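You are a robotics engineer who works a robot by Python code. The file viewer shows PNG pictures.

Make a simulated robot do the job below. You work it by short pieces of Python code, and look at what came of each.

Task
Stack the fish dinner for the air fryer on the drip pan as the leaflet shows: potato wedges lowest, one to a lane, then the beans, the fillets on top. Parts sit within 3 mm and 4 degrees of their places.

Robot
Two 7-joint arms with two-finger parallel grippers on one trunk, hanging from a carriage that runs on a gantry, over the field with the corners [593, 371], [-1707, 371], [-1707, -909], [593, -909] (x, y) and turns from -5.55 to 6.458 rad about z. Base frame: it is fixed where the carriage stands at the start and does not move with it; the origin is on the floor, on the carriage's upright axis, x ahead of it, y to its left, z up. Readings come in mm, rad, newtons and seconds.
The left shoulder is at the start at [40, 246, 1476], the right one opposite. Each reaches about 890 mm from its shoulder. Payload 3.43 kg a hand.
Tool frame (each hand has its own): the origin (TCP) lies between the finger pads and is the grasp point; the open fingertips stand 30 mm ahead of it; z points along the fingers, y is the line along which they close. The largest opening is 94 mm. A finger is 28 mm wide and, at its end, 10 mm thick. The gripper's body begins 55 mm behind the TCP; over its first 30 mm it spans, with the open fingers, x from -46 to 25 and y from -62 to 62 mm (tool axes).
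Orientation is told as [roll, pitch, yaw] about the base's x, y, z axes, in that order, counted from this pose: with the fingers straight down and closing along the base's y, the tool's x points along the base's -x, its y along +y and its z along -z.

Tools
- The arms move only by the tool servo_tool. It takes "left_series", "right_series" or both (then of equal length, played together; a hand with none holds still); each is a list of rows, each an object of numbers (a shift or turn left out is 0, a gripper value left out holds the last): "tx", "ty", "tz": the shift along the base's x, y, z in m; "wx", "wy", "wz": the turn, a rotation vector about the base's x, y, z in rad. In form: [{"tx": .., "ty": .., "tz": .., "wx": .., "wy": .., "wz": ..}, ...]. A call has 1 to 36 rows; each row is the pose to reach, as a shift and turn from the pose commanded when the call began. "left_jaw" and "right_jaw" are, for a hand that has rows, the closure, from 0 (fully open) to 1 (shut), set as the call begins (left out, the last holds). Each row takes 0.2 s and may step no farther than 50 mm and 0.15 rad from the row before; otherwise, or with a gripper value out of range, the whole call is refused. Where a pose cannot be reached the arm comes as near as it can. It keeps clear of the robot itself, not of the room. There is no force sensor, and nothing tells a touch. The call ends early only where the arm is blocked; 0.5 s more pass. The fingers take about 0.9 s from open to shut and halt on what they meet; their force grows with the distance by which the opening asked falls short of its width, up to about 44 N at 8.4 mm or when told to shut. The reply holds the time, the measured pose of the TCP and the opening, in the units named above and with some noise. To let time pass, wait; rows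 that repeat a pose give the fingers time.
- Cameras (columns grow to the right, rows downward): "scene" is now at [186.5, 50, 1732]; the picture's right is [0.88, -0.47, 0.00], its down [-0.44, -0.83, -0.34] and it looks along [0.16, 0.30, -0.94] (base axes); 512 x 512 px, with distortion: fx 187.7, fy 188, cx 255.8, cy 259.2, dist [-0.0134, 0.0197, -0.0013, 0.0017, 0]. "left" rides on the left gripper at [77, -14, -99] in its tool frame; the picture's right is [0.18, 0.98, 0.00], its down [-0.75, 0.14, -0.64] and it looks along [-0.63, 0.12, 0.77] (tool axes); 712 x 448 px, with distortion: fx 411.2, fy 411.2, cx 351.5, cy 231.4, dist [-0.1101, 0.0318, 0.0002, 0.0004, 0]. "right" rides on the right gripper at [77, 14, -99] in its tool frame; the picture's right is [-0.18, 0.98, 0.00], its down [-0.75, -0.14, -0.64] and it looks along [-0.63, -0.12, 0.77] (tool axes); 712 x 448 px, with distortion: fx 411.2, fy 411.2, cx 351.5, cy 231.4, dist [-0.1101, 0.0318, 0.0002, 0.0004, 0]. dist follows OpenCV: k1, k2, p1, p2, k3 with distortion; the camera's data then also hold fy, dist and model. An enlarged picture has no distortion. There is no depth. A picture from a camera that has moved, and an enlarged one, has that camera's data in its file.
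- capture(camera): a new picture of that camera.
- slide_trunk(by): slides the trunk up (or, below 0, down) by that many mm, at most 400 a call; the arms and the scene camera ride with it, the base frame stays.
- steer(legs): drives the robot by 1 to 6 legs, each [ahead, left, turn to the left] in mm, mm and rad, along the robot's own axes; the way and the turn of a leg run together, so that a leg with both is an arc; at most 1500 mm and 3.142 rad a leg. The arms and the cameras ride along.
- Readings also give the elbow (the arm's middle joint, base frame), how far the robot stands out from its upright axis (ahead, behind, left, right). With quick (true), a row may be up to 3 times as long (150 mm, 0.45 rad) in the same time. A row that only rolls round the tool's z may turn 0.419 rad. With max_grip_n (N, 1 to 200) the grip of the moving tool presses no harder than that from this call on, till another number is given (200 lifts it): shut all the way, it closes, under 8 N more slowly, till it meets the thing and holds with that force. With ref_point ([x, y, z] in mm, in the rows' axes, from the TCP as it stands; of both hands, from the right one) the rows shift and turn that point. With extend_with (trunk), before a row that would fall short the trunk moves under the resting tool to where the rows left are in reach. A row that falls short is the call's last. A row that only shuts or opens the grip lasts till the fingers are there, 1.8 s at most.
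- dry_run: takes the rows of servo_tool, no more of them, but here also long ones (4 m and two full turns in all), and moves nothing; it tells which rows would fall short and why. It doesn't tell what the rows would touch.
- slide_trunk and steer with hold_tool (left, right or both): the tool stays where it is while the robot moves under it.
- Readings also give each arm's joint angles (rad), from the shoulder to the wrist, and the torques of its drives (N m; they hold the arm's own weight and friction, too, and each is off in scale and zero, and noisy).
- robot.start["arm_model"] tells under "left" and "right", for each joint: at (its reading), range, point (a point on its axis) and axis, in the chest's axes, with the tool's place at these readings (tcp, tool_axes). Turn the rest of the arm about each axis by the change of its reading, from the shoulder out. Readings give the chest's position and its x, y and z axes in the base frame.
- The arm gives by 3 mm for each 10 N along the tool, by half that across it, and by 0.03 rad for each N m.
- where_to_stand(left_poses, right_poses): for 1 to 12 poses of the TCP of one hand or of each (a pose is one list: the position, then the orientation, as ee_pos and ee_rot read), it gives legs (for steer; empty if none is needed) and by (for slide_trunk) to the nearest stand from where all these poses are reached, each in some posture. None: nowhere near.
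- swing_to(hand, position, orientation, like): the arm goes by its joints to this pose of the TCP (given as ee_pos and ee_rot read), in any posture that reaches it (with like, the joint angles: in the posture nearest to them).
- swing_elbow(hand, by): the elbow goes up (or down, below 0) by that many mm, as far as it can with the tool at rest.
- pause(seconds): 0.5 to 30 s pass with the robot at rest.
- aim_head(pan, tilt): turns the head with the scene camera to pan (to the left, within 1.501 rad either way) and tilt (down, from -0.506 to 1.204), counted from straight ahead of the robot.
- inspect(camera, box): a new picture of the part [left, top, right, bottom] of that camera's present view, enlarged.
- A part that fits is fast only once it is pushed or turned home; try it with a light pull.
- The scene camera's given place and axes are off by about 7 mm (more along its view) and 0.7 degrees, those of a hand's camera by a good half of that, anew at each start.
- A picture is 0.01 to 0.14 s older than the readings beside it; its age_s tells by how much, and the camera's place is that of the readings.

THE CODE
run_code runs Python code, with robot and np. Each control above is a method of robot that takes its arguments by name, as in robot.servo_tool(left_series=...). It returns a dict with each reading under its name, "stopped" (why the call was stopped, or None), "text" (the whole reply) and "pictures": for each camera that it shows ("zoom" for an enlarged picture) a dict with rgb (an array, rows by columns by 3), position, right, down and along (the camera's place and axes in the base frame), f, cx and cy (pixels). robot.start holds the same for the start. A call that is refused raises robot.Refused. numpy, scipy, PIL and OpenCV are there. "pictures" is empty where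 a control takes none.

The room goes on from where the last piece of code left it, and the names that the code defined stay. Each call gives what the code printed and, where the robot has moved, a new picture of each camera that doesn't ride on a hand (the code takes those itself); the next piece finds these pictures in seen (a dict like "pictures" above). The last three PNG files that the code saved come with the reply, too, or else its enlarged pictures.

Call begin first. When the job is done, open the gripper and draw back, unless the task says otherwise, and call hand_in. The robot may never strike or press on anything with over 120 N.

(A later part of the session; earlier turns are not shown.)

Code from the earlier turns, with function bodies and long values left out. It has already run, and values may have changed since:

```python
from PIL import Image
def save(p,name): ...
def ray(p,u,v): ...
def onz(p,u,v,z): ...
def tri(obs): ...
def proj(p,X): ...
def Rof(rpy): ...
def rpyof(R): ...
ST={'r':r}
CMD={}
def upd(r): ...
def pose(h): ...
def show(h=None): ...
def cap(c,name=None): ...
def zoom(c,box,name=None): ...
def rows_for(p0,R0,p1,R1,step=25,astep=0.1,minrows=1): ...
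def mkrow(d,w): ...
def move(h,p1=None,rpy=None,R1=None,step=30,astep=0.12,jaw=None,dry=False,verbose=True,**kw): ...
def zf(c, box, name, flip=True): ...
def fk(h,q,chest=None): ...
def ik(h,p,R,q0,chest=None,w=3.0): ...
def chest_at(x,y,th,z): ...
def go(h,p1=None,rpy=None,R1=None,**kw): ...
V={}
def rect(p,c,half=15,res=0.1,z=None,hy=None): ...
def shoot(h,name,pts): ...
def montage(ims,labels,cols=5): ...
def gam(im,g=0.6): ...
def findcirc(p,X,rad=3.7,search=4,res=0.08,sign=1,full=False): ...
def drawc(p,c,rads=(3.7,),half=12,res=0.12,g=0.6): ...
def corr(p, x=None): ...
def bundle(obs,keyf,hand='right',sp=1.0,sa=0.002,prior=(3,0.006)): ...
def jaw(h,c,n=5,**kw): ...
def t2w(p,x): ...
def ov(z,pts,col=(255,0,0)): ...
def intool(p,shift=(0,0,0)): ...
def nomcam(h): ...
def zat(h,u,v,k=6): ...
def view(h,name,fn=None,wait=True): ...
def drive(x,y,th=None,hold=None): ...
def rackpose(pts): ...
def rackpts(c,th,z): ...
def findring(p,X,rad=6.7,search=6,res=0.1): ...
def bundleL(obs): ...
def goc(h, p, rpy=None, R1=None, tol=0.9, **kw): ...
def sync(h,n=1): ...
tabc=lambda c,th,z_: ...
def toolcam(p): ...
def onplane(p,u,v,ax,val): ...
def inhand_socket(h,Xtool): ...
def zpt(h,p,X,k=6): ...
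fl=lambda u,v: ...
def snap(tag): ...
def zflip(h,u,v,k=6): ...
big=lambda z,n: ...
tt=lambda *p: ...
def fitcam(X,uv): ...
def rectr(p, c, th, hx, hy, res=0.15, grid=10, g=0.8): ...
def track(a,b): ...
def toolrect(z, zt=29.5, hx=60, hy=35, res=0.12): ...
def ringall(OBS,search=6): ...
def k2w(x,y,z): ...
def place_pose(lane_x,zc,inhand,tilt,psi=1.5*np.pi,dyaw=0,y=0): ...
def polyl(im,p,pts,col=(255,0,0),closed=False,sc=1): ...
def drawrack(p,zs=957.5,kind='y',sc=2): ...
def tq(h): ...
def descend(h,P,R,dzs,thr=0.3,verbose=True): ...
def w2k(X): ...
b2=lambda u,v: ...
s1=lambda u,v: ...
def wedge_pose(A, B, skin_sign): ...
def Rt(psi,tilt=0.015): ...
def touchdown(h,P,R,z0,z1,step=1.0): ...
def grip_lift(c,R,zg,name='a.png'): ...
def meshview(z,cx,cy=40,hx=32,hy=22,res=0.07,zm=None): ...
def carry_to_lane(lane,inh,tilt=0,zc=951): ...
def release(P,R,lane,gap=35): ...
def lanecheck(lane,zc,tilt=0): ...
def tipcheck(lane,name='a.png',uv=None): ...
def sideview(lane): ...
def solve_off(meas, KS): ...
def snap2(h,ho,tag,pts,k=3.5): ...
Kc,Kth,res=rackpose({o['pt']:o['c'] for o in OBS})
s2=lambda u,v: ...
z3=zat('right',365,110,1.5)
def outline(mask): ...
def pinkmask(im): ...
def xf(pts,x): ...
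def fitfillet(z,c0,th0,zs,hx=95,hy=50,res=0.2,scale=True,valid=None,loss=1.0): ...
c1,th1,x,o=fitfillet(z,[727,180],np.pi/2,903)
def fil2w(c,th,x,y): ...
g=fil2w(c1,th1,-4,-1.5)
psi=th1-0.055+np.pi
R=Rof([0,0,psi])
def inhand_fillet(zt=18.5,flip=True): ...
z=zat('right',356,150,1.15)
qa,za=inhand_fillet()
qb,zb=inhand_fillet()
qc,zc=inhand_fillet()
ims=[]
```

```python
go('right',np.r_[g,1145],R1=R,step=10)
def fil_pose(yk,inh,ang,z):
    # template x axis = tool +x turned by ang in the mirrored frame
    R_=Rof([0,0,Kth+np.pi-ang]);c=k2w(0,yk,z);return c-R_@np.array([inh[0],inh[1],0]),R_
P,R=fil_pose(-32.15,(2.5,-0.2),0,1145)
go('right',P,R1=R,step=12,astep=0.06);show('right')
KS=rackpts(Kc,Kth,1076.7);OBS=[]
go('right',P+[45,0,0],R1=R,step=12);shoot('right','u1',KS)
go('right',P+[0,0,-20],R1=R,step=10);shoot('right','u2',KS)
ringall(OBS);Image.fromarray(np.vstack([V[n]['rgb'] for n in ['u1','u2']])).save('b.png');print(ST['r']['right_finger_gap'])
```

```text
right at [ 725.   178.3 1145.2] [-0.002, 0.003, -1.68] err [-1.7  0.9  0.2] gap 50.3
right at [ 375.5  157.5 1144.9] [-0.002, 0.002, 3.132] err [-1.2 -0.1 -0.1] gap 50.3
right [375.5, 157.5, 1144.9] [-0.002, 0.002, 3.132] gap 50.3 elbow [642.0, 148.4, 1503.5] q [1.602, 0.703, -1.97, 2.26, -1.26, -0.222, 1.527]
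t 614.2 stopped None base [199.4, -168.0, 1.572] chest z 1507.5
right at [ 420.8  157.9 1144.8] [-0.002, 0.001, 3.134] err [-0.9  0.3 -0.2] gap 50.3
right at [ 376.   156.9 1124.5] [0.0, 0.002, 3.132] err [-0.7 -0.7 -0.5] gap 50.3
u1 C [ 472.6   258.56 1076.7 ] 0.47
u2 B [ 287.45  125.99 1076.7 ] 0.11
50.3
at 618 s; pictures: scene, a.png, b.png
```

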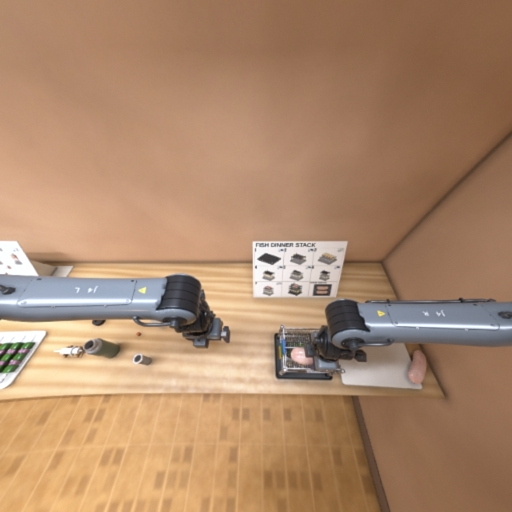

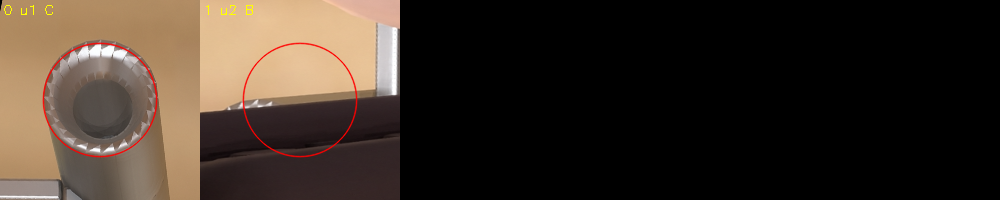

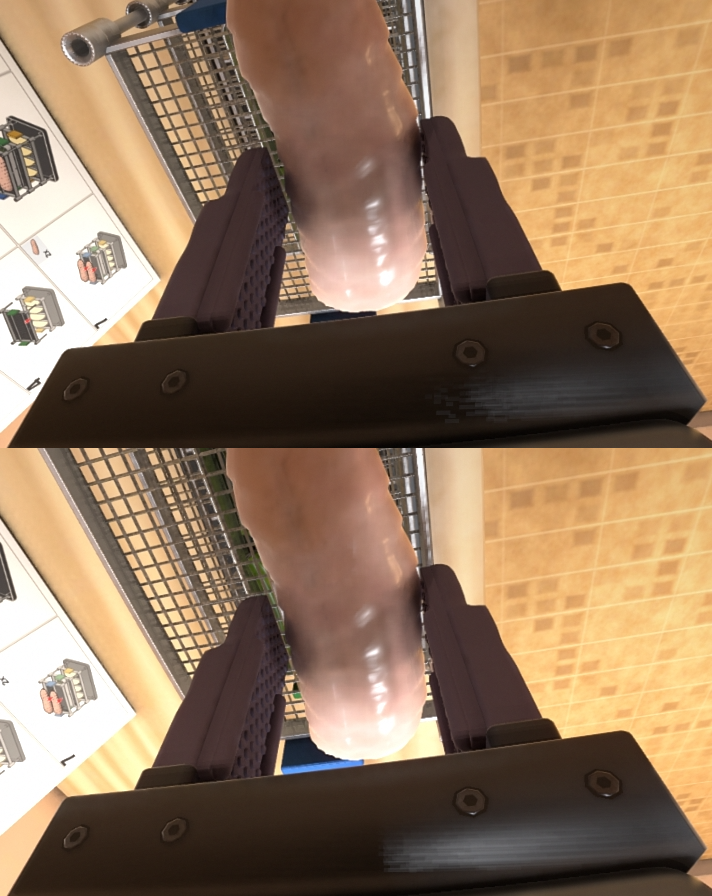

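```python
Kc=np.array([378.0,190.0])
P,R=fil_pose(-32.15,(2.5,-0.2),0,1099.5);P=P+[0.7,0.3,0]
go('right',P+[0,0,8],R1=R,step=6);go('right',P,R1=R,step=3);print(tq('right'))
def filcheck(yk,name='a.png'):
    p=view('right','tmp');z=zat('right',340,150,1.1)
    a=meshview(z,15,yk+12,55,58,0.12,zm=1056)
    q=dict(z)
    cw,tw,x,o=fitfillet(z,k2w(0,yk,0)[:2],Kth,p['tcp'][2]-19.7,hx=85,hy=40,res=0.185,valid=lambda q:(q[:,0]>-45)&(q[:,0]<48)&(abs(q[:,1])>12),loss=0.5)
    Image.fromarray(a).save(name);Image.fromarray(o).save('b.png');return z
z=filcheck(-32.15)
```

```text
right at [ 375.5  156.8 1109. ] [-0.002, 0.001, 3.134] err [-0.3 -1.2  1.5] gap 50.3
right at [ 375.2  158.6 1099.8] [-0.002, 0.001, 3.134] err [-0.6  0.6  0.3] gap 50.3
[18.13  0.29 10.24  1.84  0.04 -0.06  0.12]
local [-0.012 -1.707  0.003  1.004] world [377.6 156.1] -0.0085 median err 0.37
at 620 s; pictures: scene, a.png, b.png
```

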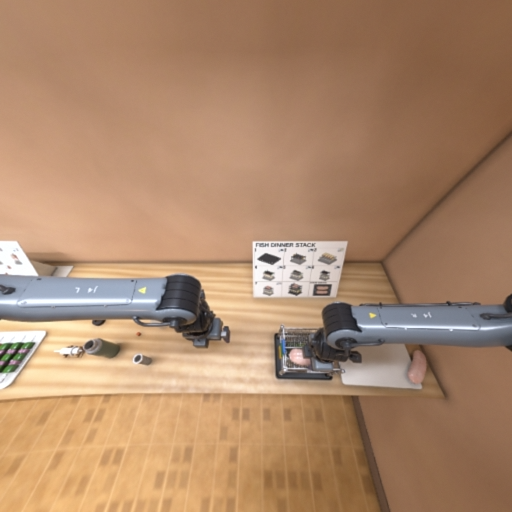

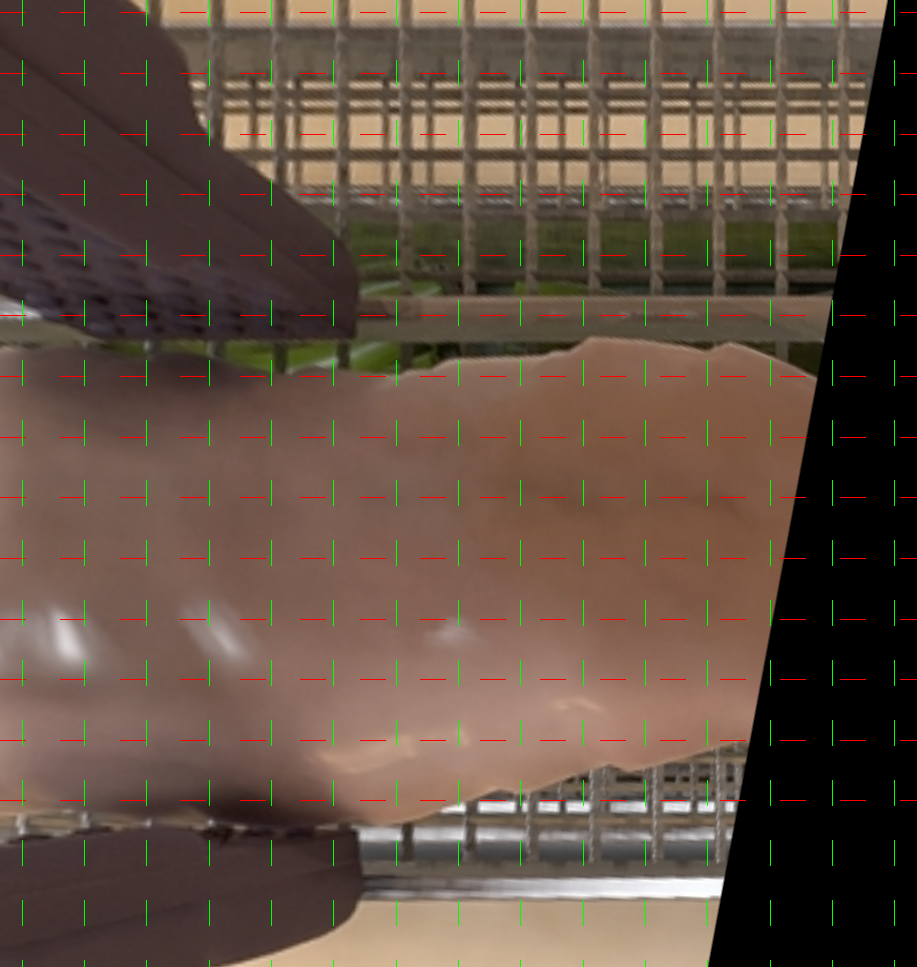

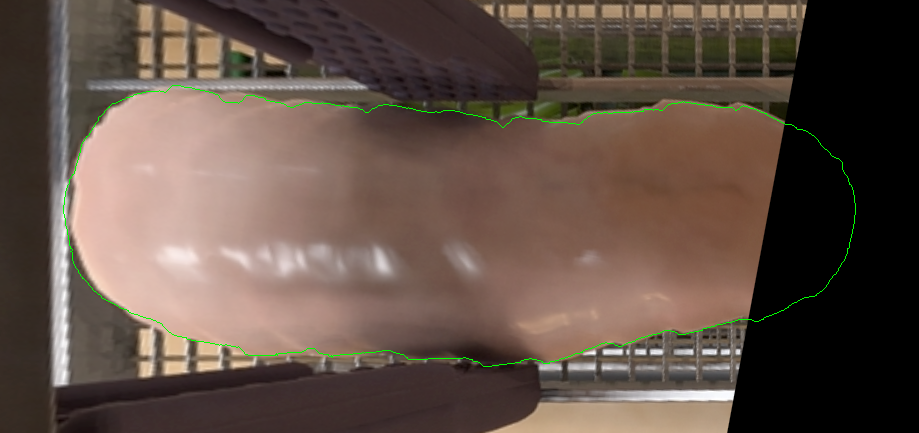

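```python
P=P+[1.0,-0.1,0]
for dz in (-1,-2):
    go('right',P+[0,0,dz],R1=R,step=3,verbose=False);print(ST['r']['right_ee_pos'],tq('right'))
P=P+[0,0,-1.7];go('right',P,R1=R,verbose=False)
jaw('right',1-56/94,n=6,max_grip_n=200)
go('right',P+[0,0,50],R1=R,step=8)
def topview(yoff=0):
    Rv=Rof([0,0.3,1.5*np.pi+Kth])
    go('right',k2w(-12,yoff-5,1225),R1=Rv,step=20,jaw=0,verbose=False);show('right')
    p=view('right','top');return zpt('right',p,k2w(0,yoff,1068),1.4)
z=topview(-10)
Image.fromarray(rectr(z,k2w(0,0,1067),Kth,105,82,0.18)).save('a.png')
```

```text
[376.1, 157.5, 1099.3] [17.2   0.61  9.6   0.89  0.03 -0.12  0.09]
[376.2, 157.4, 1098.0] [ 1.748e+01  2.300e-01  9.910e+00  1.190e+00  1.000e-02 -1.000e-02
  2.000e-01]
right gap 56.5 None
right at [ 376.9  157.2 1147.9] [-0.001, 0.0, 3.126] err [ 0.1 -0.7  0.1] gap 56.5
right [365.5, 175.6, 1225.5] [0.006, 0.3, -1.582] gap 93.6 elbow [614.7, 154.4, 1599.8] q [1.913, 0.595, -2.084, 2.47, -1.234, -0.351, 0.248]
t 628.4 stopped None base [199.4, -168.0, 1.572] chest z 1514.2
at 629 s; pictures: scene, a.png
```

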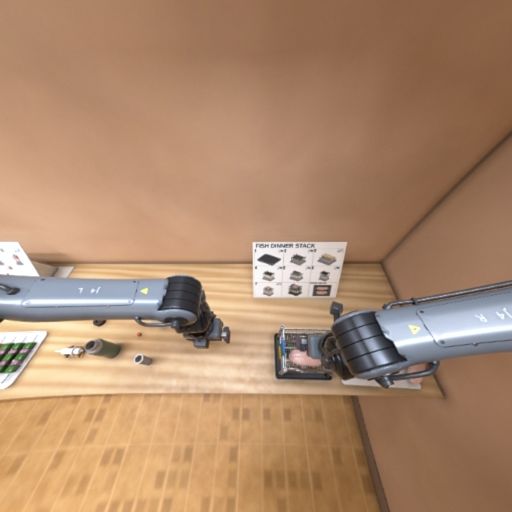

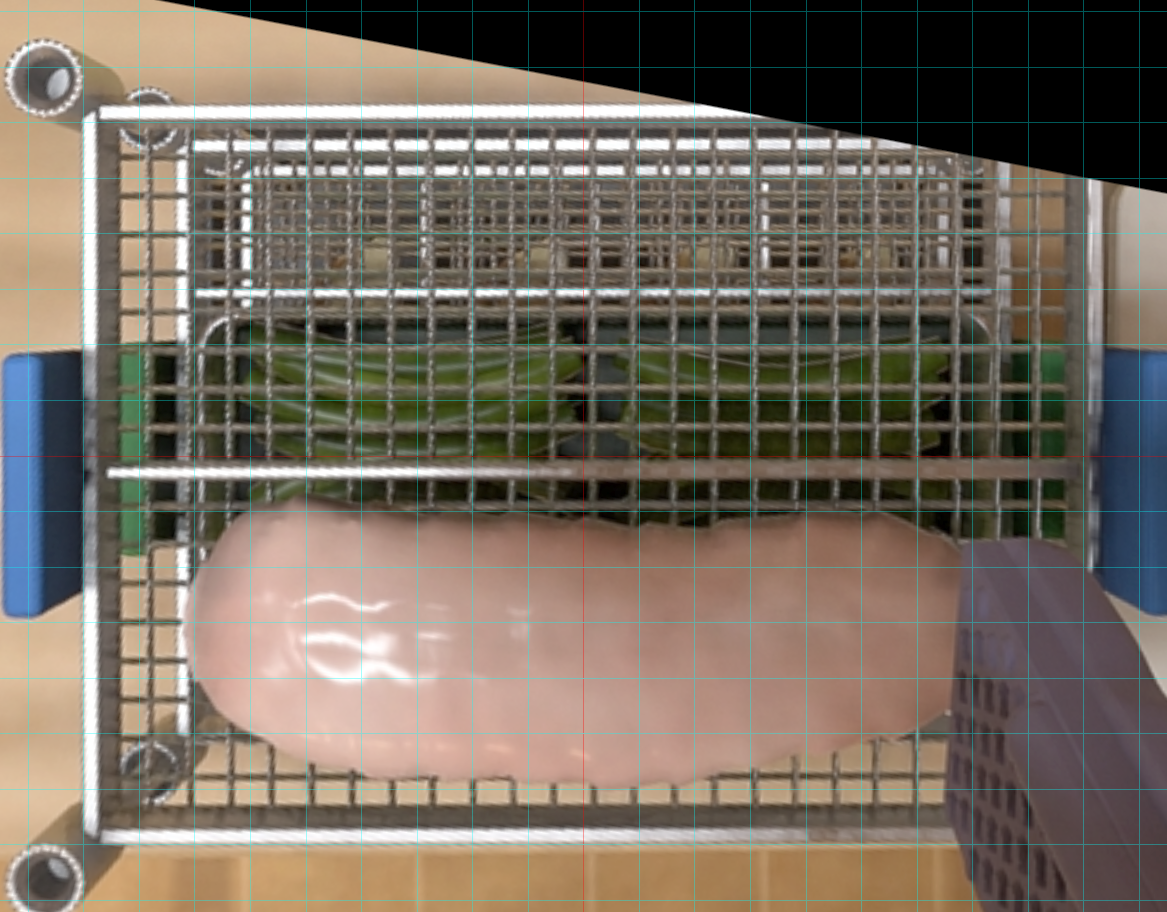

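```python
cw,tw,x,o=fitfillet(z,k2w(1.6,-3.3-32.15,0)[:2],Kth,1067.5,valid=lambda q:q[:,0]<60,loss=0.5);Image.fromarray(o).save('a.png')
go('right',[600,190,1160],[0,0.1,1.5*np.pi],step=25)
go('right',[760,190,1090],[0,0.2,1.5*np.pi+0.3],step=20);show('right')
G1=view('right','f6');z6=zpt('right',G1,[840,155,897],1.9)
c2,th2,x,o=fitfillet(z6,[842,153],0.84,900);Image.fromarray(o).save('b.png');save(G1,'c.png');print(G1['position'])
```

```text
local [-0.077  1.819  0.01   1.008] world [379.1 156.4] -0.0016 median err 0.27
right at [ 600.1  190.  1161.4] [-0.004, 0.102, -1.572] err [0.1 0.  1.4] gap 93.6
right at [ 760.3  188.9 1090.7] [0.0, 0.201, -1.274] err [ 0.3 -1.1  0.7] gap 93.6
right [760.3, 188.9, 1090.7] [0.0, 0.201, -1.274] gap 93.6 elbow [784.8, -111.0, 1488.0] q [1.73, 1.602, -2.232, 1.735, -0.876, -0.047, -1.763]
t 633.7 stopped None base [199.4, -168.0, 1.572] chest z 1506.6
local [ 5.229 -1.317  0.054  1.051] world [846.5 156. ] 0.8938 median err 1.45
[ 758.08643972  243.48902677 1200.39760067]
at 634 s; pictures: scene, a.png, b.png, c.png
```

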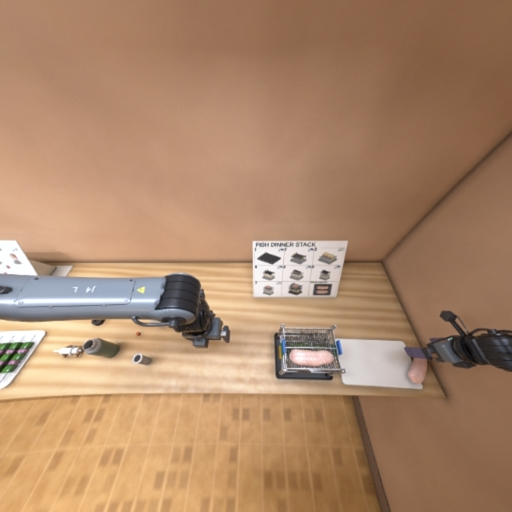

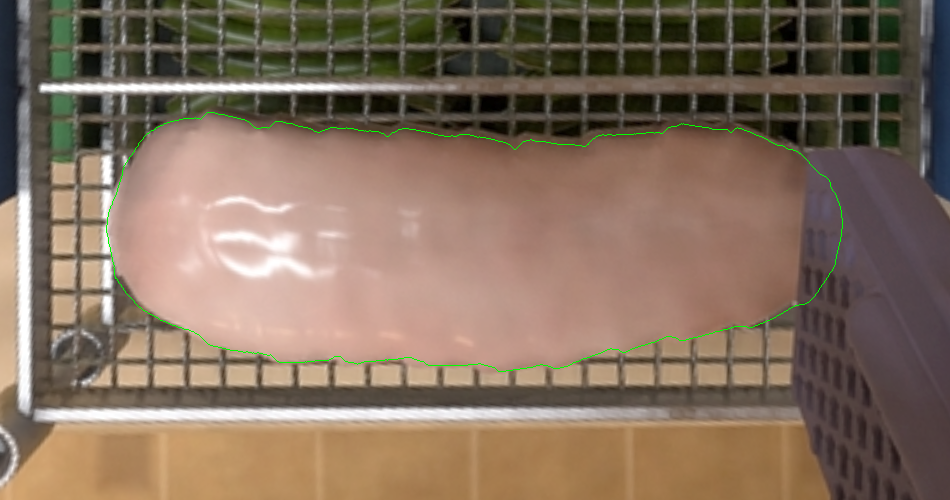

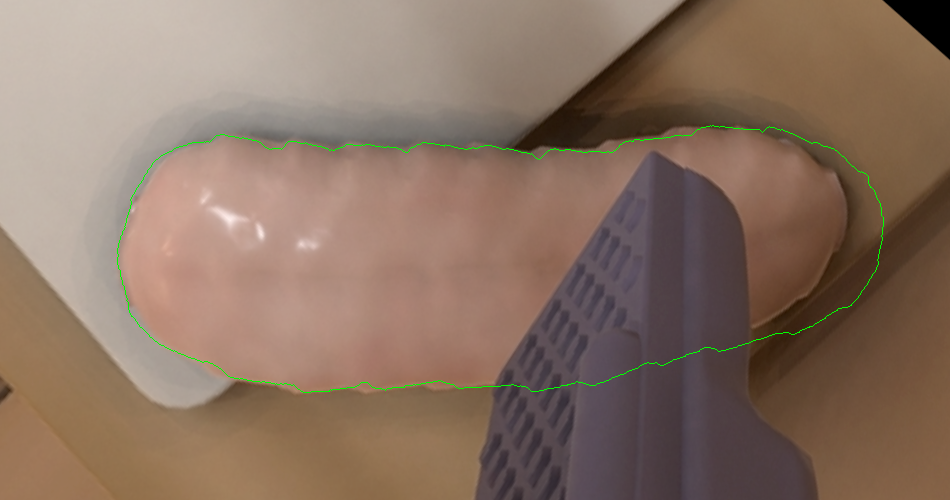

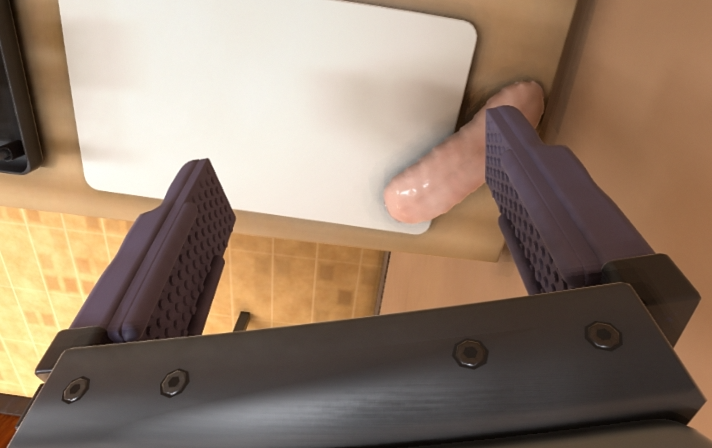

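```python
go('right',[735,215,1020],[0,-0.15,2*np.pi-0.55],step=20);show('right')
G2=view('right','f7');z7=zpt('right',G2,[842,155,897],1.9)
go('right',[740,150,1060],[0,0,1.5*np.pi],step=20)
go('right',[735,130,1060],[0,0,np.pi],step=20,astep=0.1) if False else None
save(z7,'a.png');save(z6,'b.png');print(G2['position'])
```

```text
right at [ 734.6  214.5 1021. ] [0.002, -0.151, -0.551] err [-0.4 -0.5  1. ] gap 93.6
right [734.6, 214.5, 1021.0] [0.002, -0.151, -0.551] gap 93.6 elbow [750.1, 22.8, 1471.2] q [1.463, 1.171, -2.176, 1.499, -0.981, -0.089, -2.241]
t 636.1 stopped None base [199.4, -168.0, 1.572] chest z 1503.6
right at [ 738.   150.2 1059.1] [0.003, 0.0, -1.57] err [-2.   0.2 -0.9] gap 93.6
[ 669.46655564  271.53986381 1106.87844504]
at 639 s; pictures: scene, a.png, b.png
```

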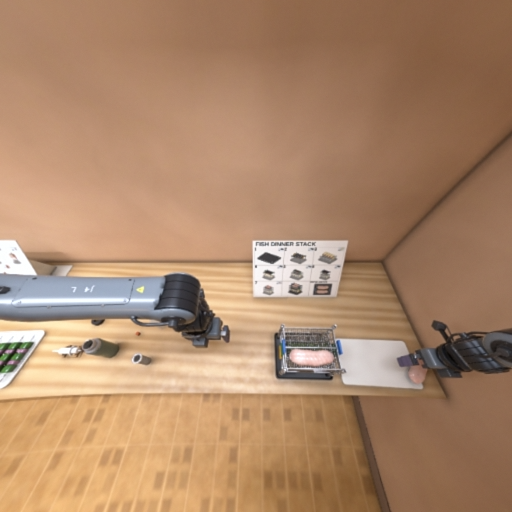

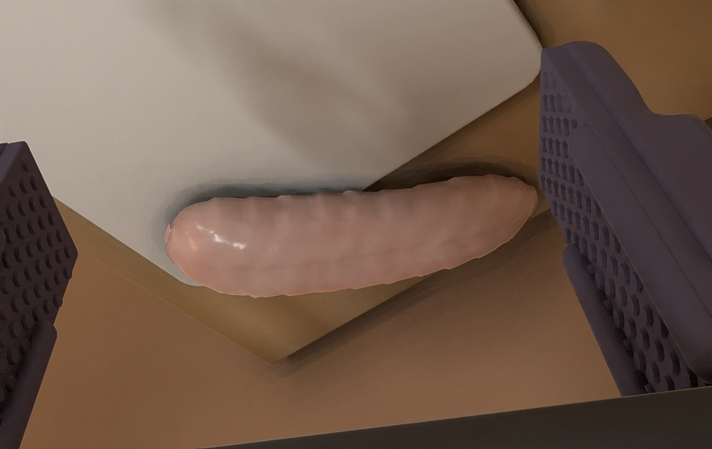

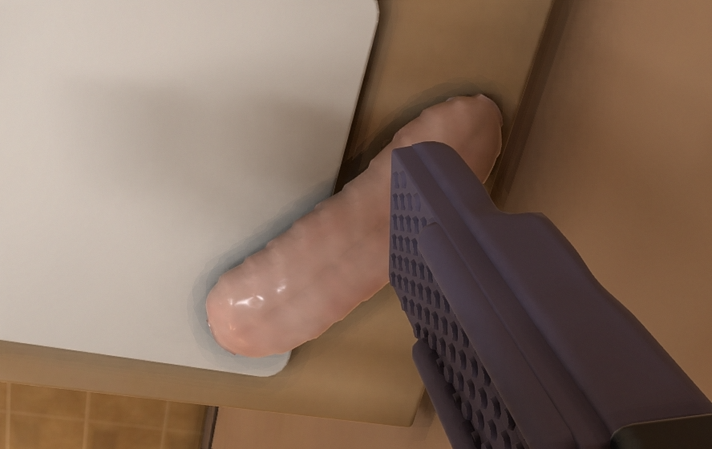

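```python
a=tri([(z7,168,231),(z6,208,322),(z3,*proj(z3,[789.7,108.7,903])[0])]);b=tri([(z7,535,187),(z6,481,95),(z3,*proj(z3,[879,215,903])[0])]);print(a,b)
print('tilt',np.degrees(np.arctan2(b[0][2]-a[0][2],np.linalg.norm((b[0]-a[0])[:2]))))
# same features on the first fillet when it lay flat
print(onz(z3,*proj(z3,[790-140+316*.22,270-82*.22,903])[0],903))
Image.fromarray(np.vstack([rectr(z_,[843,156,898],0.87,95,45,0.2) for z_ in(z3,z6,z7)])).save('a.png')
```

```text
(array([789.25249261, 109.82265552, 905.32515004]), [0.9, 1.1, 0.5]) (array([883.8369457 , 215.13518413, 886.9919259 ]), [0.1, 0.3, 0.3])
tilt -7.379634191537606
[719.53297986 251.96413036 903.        ]
at 639 s; pictures: a.png
```

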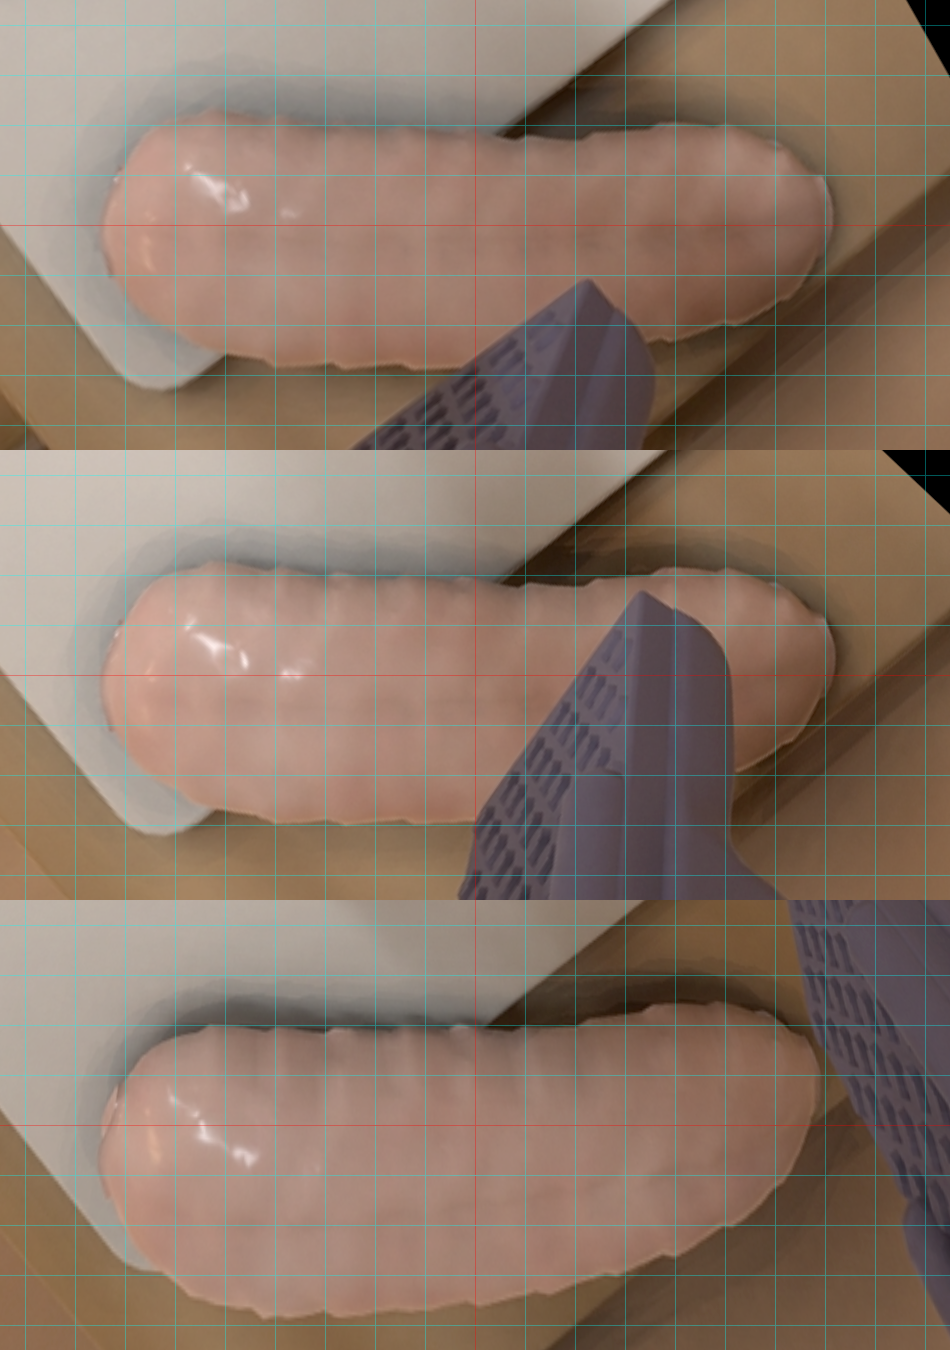

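```python
go('right',[600,170,1150],[0,0,1.25*np.pi],step=25)
R=Rof([0,0,np.pi+Kth]);Kc=np.array([379.3,188.2])
P=k2w(-3,-3.0-47,1096.0)
go('right',P+[0,0,50],R1=R,step=25);d=descend('right',P,R,[25,15,8,4,2,0])
def filcheck2(yk):
    p=view('right','tmp');z=zat('right',300 if yk<0 else 400,150,1.1)
    a=rectr(z,k2w(0,yk,1067),Kth,85,50,0.185)
    cw,tw,x,o=fitfillet(z,k2w(0,yk,0)[:2],Kth,1067.5,hx=85,hy=40,res=0.185,valid=lambda q:(q[:,0]>-50)&(q[:,0]<48)&(abs(q[:,1])>12),loss=0.5)
    Image.fromarray(np.vstack([a,o])).save('a.png');return z
z=filcheck2(-32.15)
```

```text
right at [ 600.   169.5 1150.9] [0.001, 0.004, -2.358] err [ 0.  -0.5  0.9] gap 93.6
right at [ 373.6  137.  1147.6] [0.001, 0.002, 3.127] err [-2.1 -1.2  1.6] gap 93.6
25 [375.8, 137.3, 1120.9] [16.98  8.99 -0.03 -0.06  0.15]
15 [374.2, 137.3, 1112.3] [ 1.67e+01  9.21e+00 -1.00e-02 -2.00e-02  1.30e-01]
8 [374.9, 137.5, 1104.0] [17.2   8.47  0.03 -0.03  0.19]
4 [374.2, 137.2, 1100.7] [16.37  8.79 -0.09 -0.08  0.16]
2 [375.9, 135.7, 1099.2] [16.35  8.97  0.   -0.04  0.13]
0 [374.5, 137.3, 1096.3] [ 1.683e+01  8.710e+00 -1.000e-02 -2.000e-02  2.100e-01]
local [-1.592e+00  1.630e-01 -1.000e-03  1.017e+00] world [377.3 156.2] -0.0125 median err 0.29
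at 649 s; pictures: scene, a.png
```

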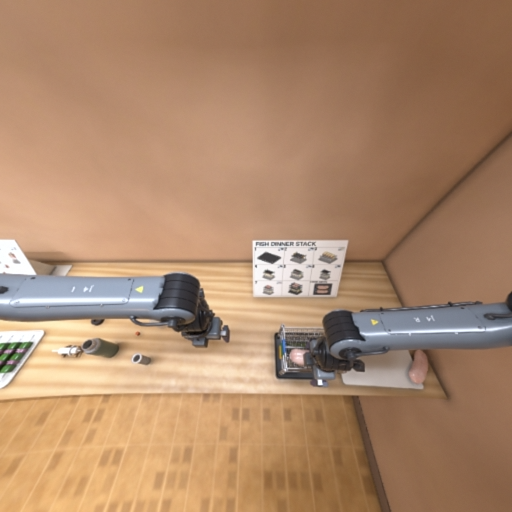

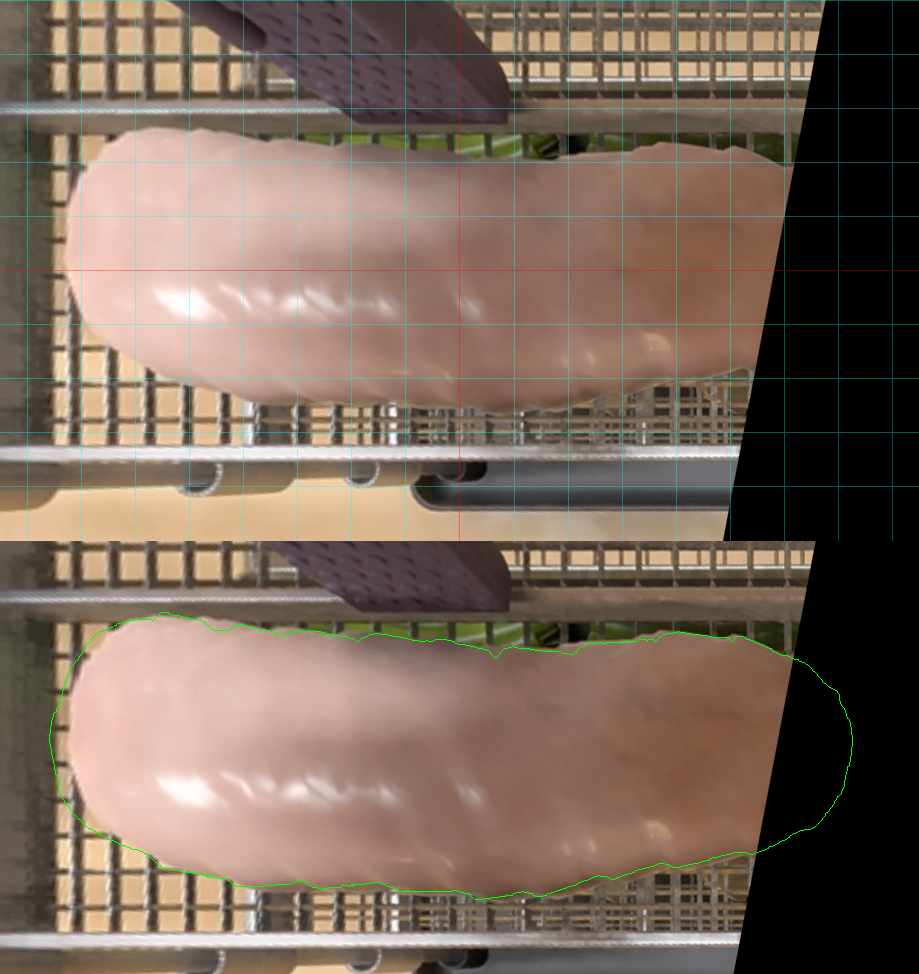

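```python
P=P+[0,-5,0];go('right',P,R1=R,step=1);print(tq('right'));z=filcheck2(-32.15)
```

```text
right at [ 375.1  132.3 1096.4] [0.0, 0.003, 3.13] err [-0.6 -0.9  0.4] gap 93.7
[16.27  0.59  8.38  1.34 -0.15  0.07  0.22]
local [-1.225 -1.467  0.015  1.024] world [377.7 154.6] 0.0037 median err 0.34
at 651 s; pictures: scene, a.png
```

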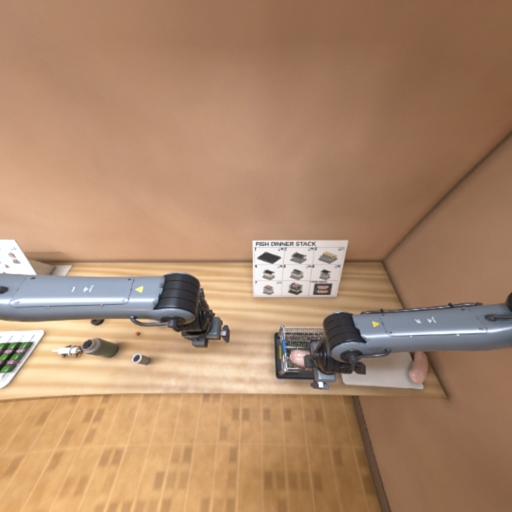

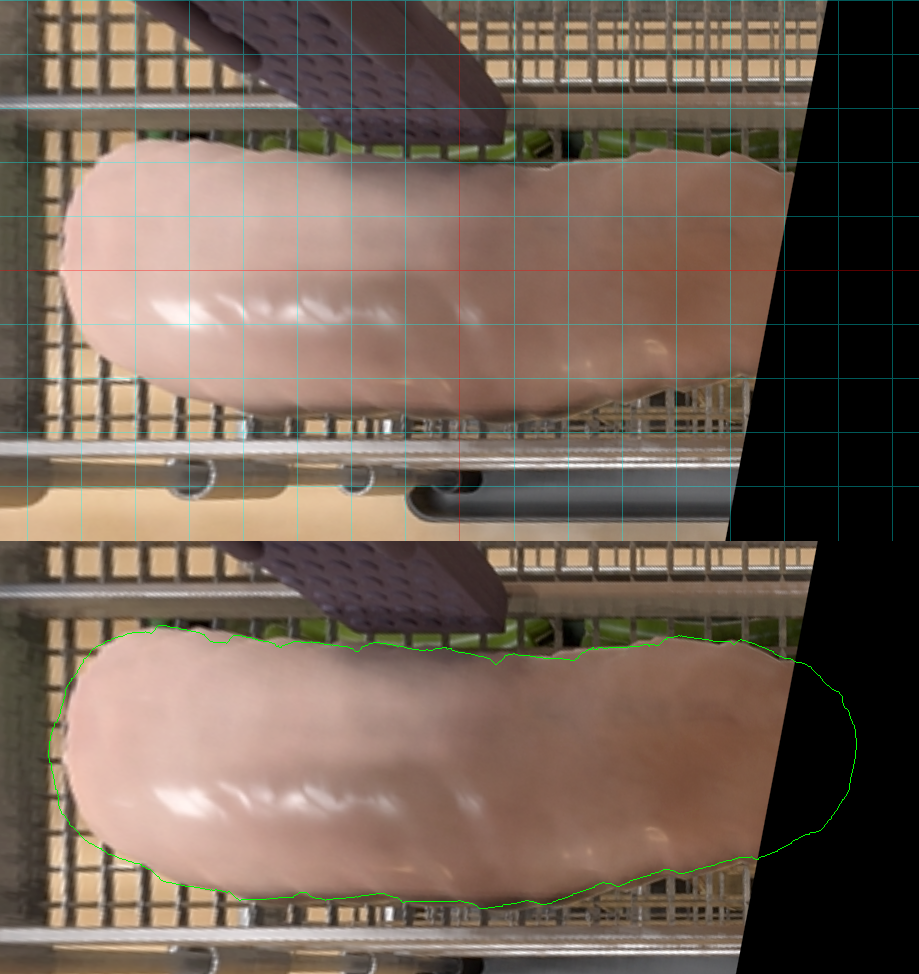

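```python
go('right',P+[0,2,0],R1=R,step=1,verbose=False);go('right',P+[0,2,55],R1=R,step=8,verbose=False)
def topview2(yk,xk=-3):
    # camera straight over the lane, fillet lengthwise between the fingers
    Rv=Rof([0,0.38,np.pi+Kth]);cam=k2w(xk+40,yk,1310)
    go('right',cam-Rv@nomcam('right'),R1=Rv,step=20,jaw=0,verbose=False);show('right')
    p=view('right','top');return zpt('right',p,k2w(0,yk,1068),1.2)
try:
    z=topview2(-32)
except RuntimeError as e:
    print(e);z=topview(-45)
Image.fromarray(rectr(z,k2w(0,0,1067),Kth,105,82,0.18)).save('a.png')
cw,tw,x,o=fitfillet(z,k2w(0,-32.15,0)[:2],Kth,1067.5,valid=lambda q:q[:,0]<60,loss=0.5);Image.fromarray(o).save('b.png');print(w2k(z['position']))
```

```text
right [379.3, 169.1, 1191.3] [0.002, 0.378, 3.129] gap 93.6 elbow [510.2, 188.1, 1607.3] q [1.941, 0.262, -2.206, 2.196, -1.304, 0.101, 1.815]
t 654.9 stopped None base [199.4, -168.0, 1.572] chest z 1504.8
local [ 0.594 -3.554  0.018  1.003] world [379.5 152.5] 0.0071 median err 0.23
[  32.28065148  -36.33372702 1308.36140113]
at 655 s; pictures: scene, a.png, b.png
```

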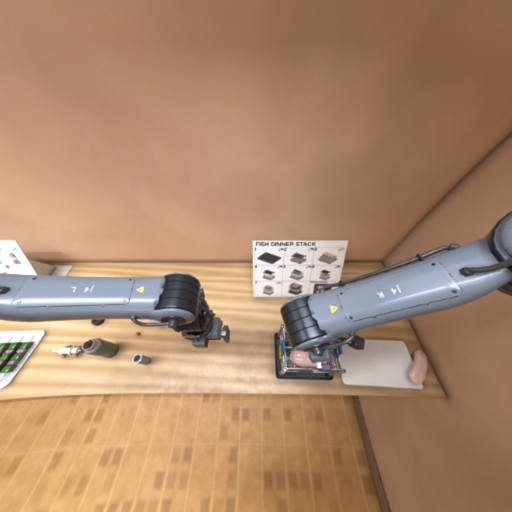

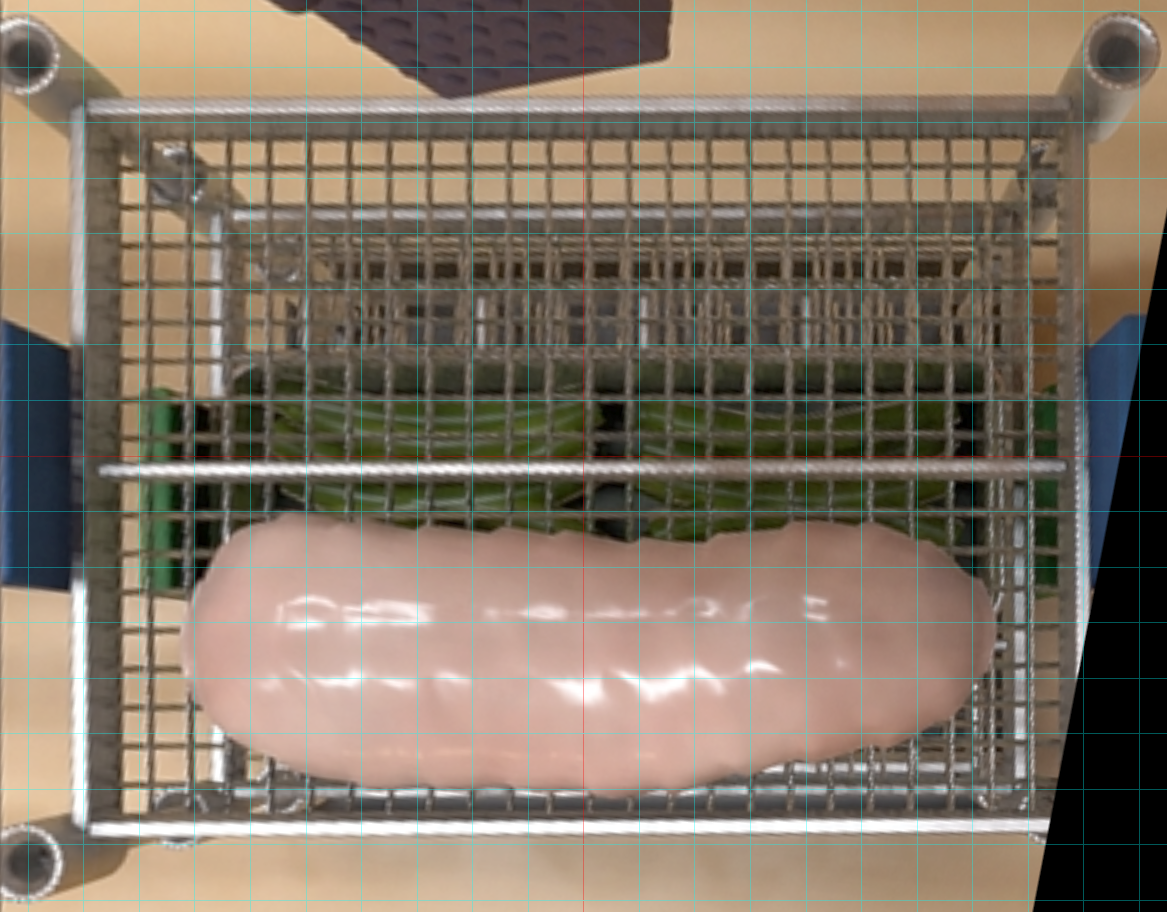

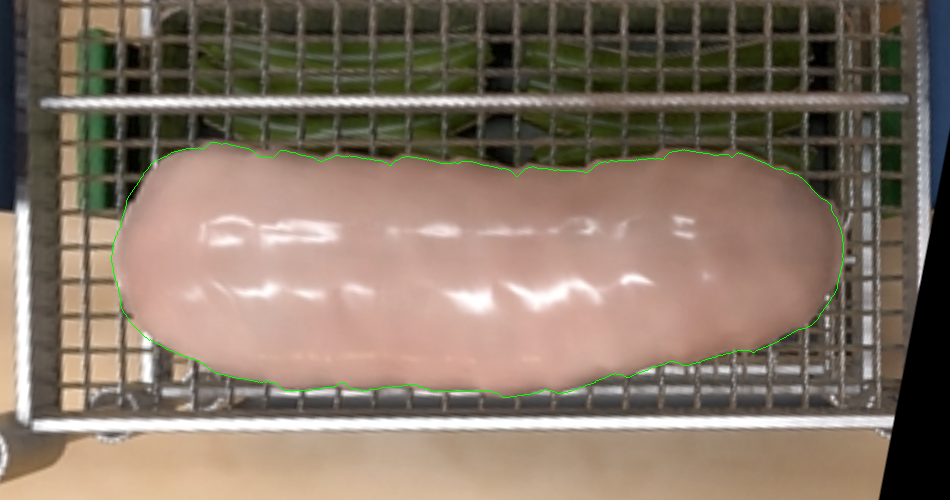

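```python
import inspect as _i
print(CMD)
show('right')
```

```text
{'right': (array([ 381.31223907,  170.17633593, 1189.50132493]), array([[ 0.9286064 , -0.01119842,  0.37089721],
       [-0.01039958, -0.9999373 , -0.00415372],
       [ 0.37092047,  0.        , -0.92866464]]))}
right [379.2, 169.1, 1191.3] [0.002, 0.378, 3.129] gap 93.6 elbow [510.2, 188.1, 1607.3] q [1.941, 0.262, -2.206, 2.197, -1.304, 0.101, 1.815]
t 655.4 stopped None base [199.4, -168.0, 1.572] chest z 1504.8
at 655 s; pictures: none, as the robot has not moved
```

```python
go('right',[560,130,1191],rpy=[0,0,np.pi],verbose=False);show('right')
go('right',[660,110,1130],rpy=[0,0,2.0],verbose=False);show('right')
go('right',[690,90,1080],rpy=[0,0,0.87],verbose=False);show('right')
go('right',[790,100,1040],rpy=[0,0,0.87],verbose=False);show('right')
p=view('right','f2','a.png')
```

```text
right [557.5, 130.2, 1192.2] [0.003, -0.002, -3.143] gap 93.6 elbow [773.9, -39.9, 1527.5] q [2.108, 1.37, -2.332, 2.382, -1.337, -0.091, 0.963]
t 657.3 stopped None base [199.4, -168.0, 1.572] chest z 1500.5
right [660.1, 108.6, 1131.5] [-0.001, 0.002, 1.995] gap 93.6 elbow [787.2, -128.3, 1489.2] q [1.915, 1.66, -2.292, 2.15, -1.267, -0.23, 1.616]
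t 659.7 stopped None base [199.4, -168.0, 1.572] chest z 1508.6
right [688.7, 87.3, 1079.8] [-0.001, 0.0, 0.87] gap 93.6 elbow [784.6, -134.1, 1492.3] q [1.737, 1.674, -2.327, 2.033, -1.038, -0.267, 2.567]
t 662.0 stopped None base [199.4, -168.0, 1.572] chest z 1516.3
right [790.1, 98.0, 1041.7] [0.0, 0.001, 0.873] gap 93.6 elbow [789.2, -113.8, 1495.5] q [1.634, 1.6, -2.358, 1.672, -0.848, -0.068, 2.32]
t 663.3 stopped None base [199.4, -168.0, 1.572] chest z 1521.0
at 664 s; pictures: scene, a.png
```

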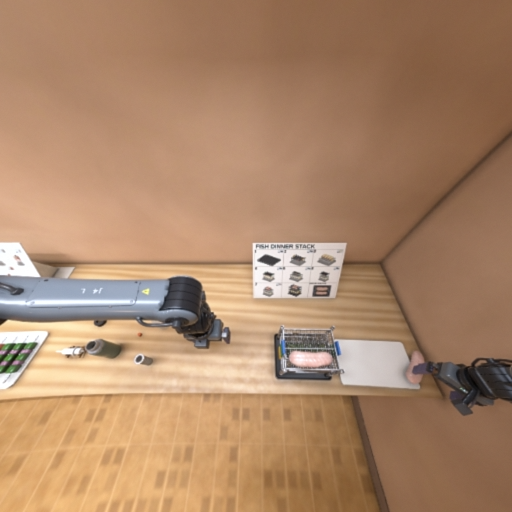

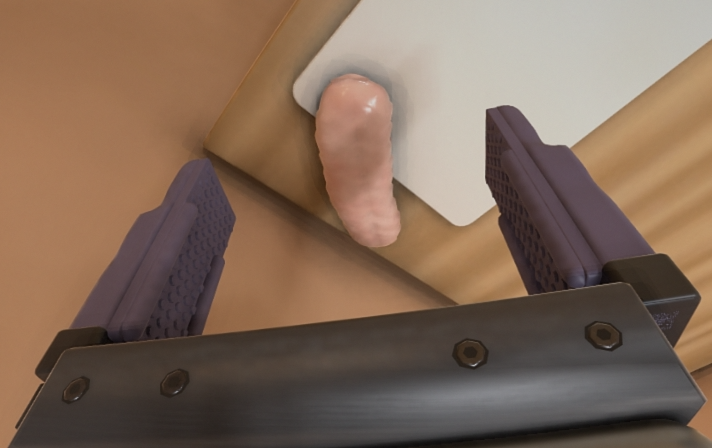

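```python
z=zpt('right',p,[835,150,900],2.0)
a=rectr(z,[835,150,903],0.87,100,70,0.25)
cw,tw,x,o=fitfillet(z,[838,155],0.87,900)
Image.fromarray(a).save('a.png');Image.fromarray(o).save('b.png')
print(z['position'])
```

```text
local [-0.478 -5.616 -0.01   0.98 ] world [842. 151.] 0.8598 median err 0.6
[ 729.24205586   50.03111293 1138.53021395]
at 664 s; pictures: a.png, b.png
```

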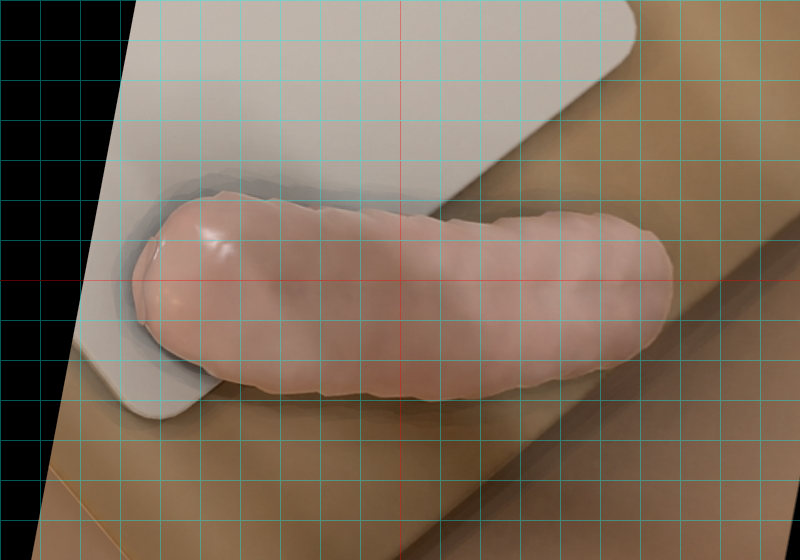

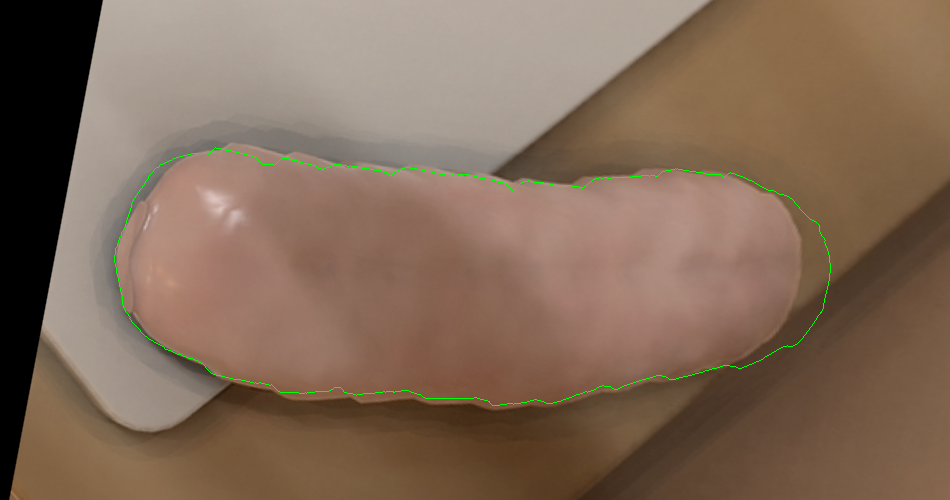

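```python
G=fil2w(np.array([835.,150]),0.87,-25,-5.5);print(G)
jaw('right',1-68/94,5,max_grip_n=200)
Rg=Rof([0,0,0.85])
go('right',[G[0],G[1],1000],R1=Rg,step=10,verbose=False);show('right');print(tq('right'))
go('right',[G[0],G[1],955],R1=Rg,step=8,verbose=False);show('right');print(tq('right'))
p=view('right','f2b','a.png')
z=zat('right',356,190,1.15)
a=rectr(z,[G[0],G[1],902],0.85,70,50,0.18);Image.fromarray(a).save('b.png')
```

```text
[823.08314547 127.34523056]
right gap 67.5 None
right [822.8, 126.6, 1001.4] [0.001, 0.001, 0.855] gap 67.5 elbow [780.9, -57.1, 1482.8] q [1.4, 1.415, -2.281, 1.428, -0.695, 0.086, 2.351]
t 667.2 stopped None base [199.4, -168.0, 1.572] chest z 1516.6
[10.27  3.34  7.74 -1.6  -0.18  0.    0.15]
right [821.1, 127.5, 955.9] [0.0, 0.001, 0.854] gap 67.5 elbow [766.2, -32.3, 1455.5] q [1.15, 1.302, -2.173, 1.293, -0.564, 0.127, 2.389]
t 668.8 stopped None base [199.4, -168.0, 1.572] chest z 1519.2
[11.08  7.43  6.67 -1.65  0.04 -0.02  0.17]
at 669 s; pictures: scene, a.png, b.png
```

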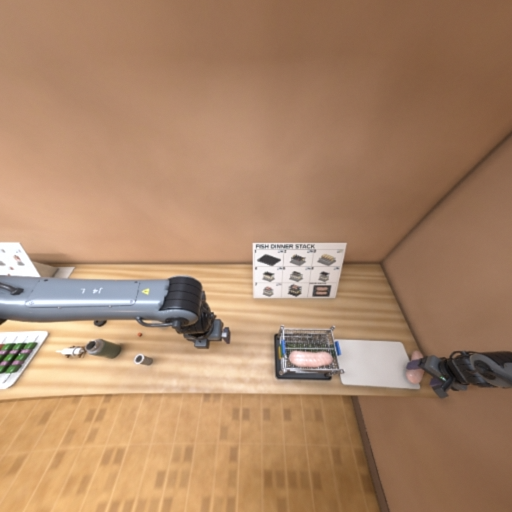

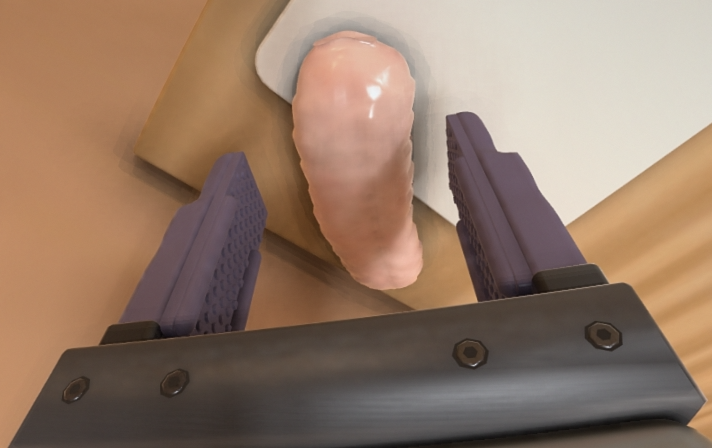

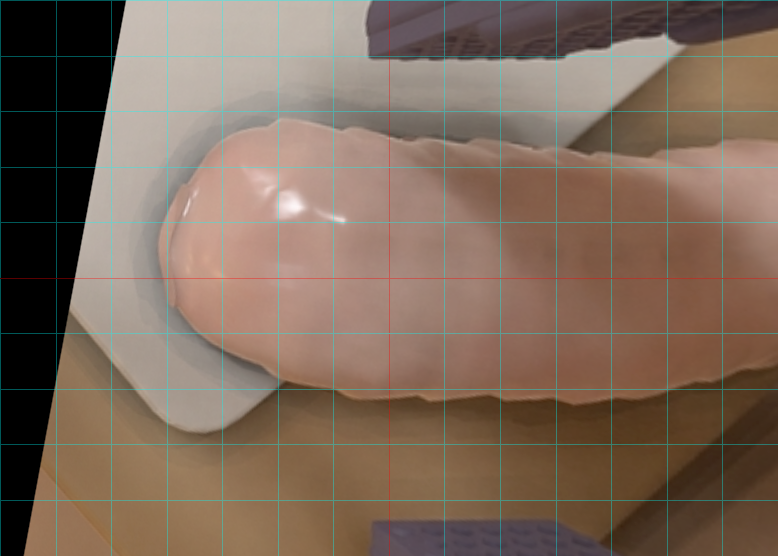

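```python
descend('right',[G[0],G[1],921.5],Rg,[18,10,6,3,1.5,0],thr=0.4)
p=view('right','f2c','a.png');show('right')
```

```text
18 [821.3, 125.5, 941.2] [10.73  6.18  0.05  0.    0.18]
10 [821.5, 126.0, 933.2] [1.109e+01 5.910e+00 1.000e-02 1.000e-02 1.900e-01]
6 [822.0, 126.1, 927.9] [10.86  5.49 -0.06 -0.06  0.18]
3 [821.8, 125.8, 926.4] [11.24  5.69  0.   -0.04  0.14]
1.5 [821.6, 125.9, 924.6] [10.89  5.35  0.02  0.    0.24]
0 [822.6, 127.3, 922.1] [1.095e+01 5.880e+00 1.000e-02 3.000e-02 2.000e-01]
right [822.8, 127.4, 922.2] [0.002, 0.0, 0.854] gap 67.5 elbow [755.3, -13.4, 1433.8] q [1.044, 1.213, -2.164, 1.187, -0.476, 0.166, 2.426]
t 674.0 stopped None base [199.4, -168.0, 1.572] chest z 1519.2
at 674 s; pictures: scene, a.png
```

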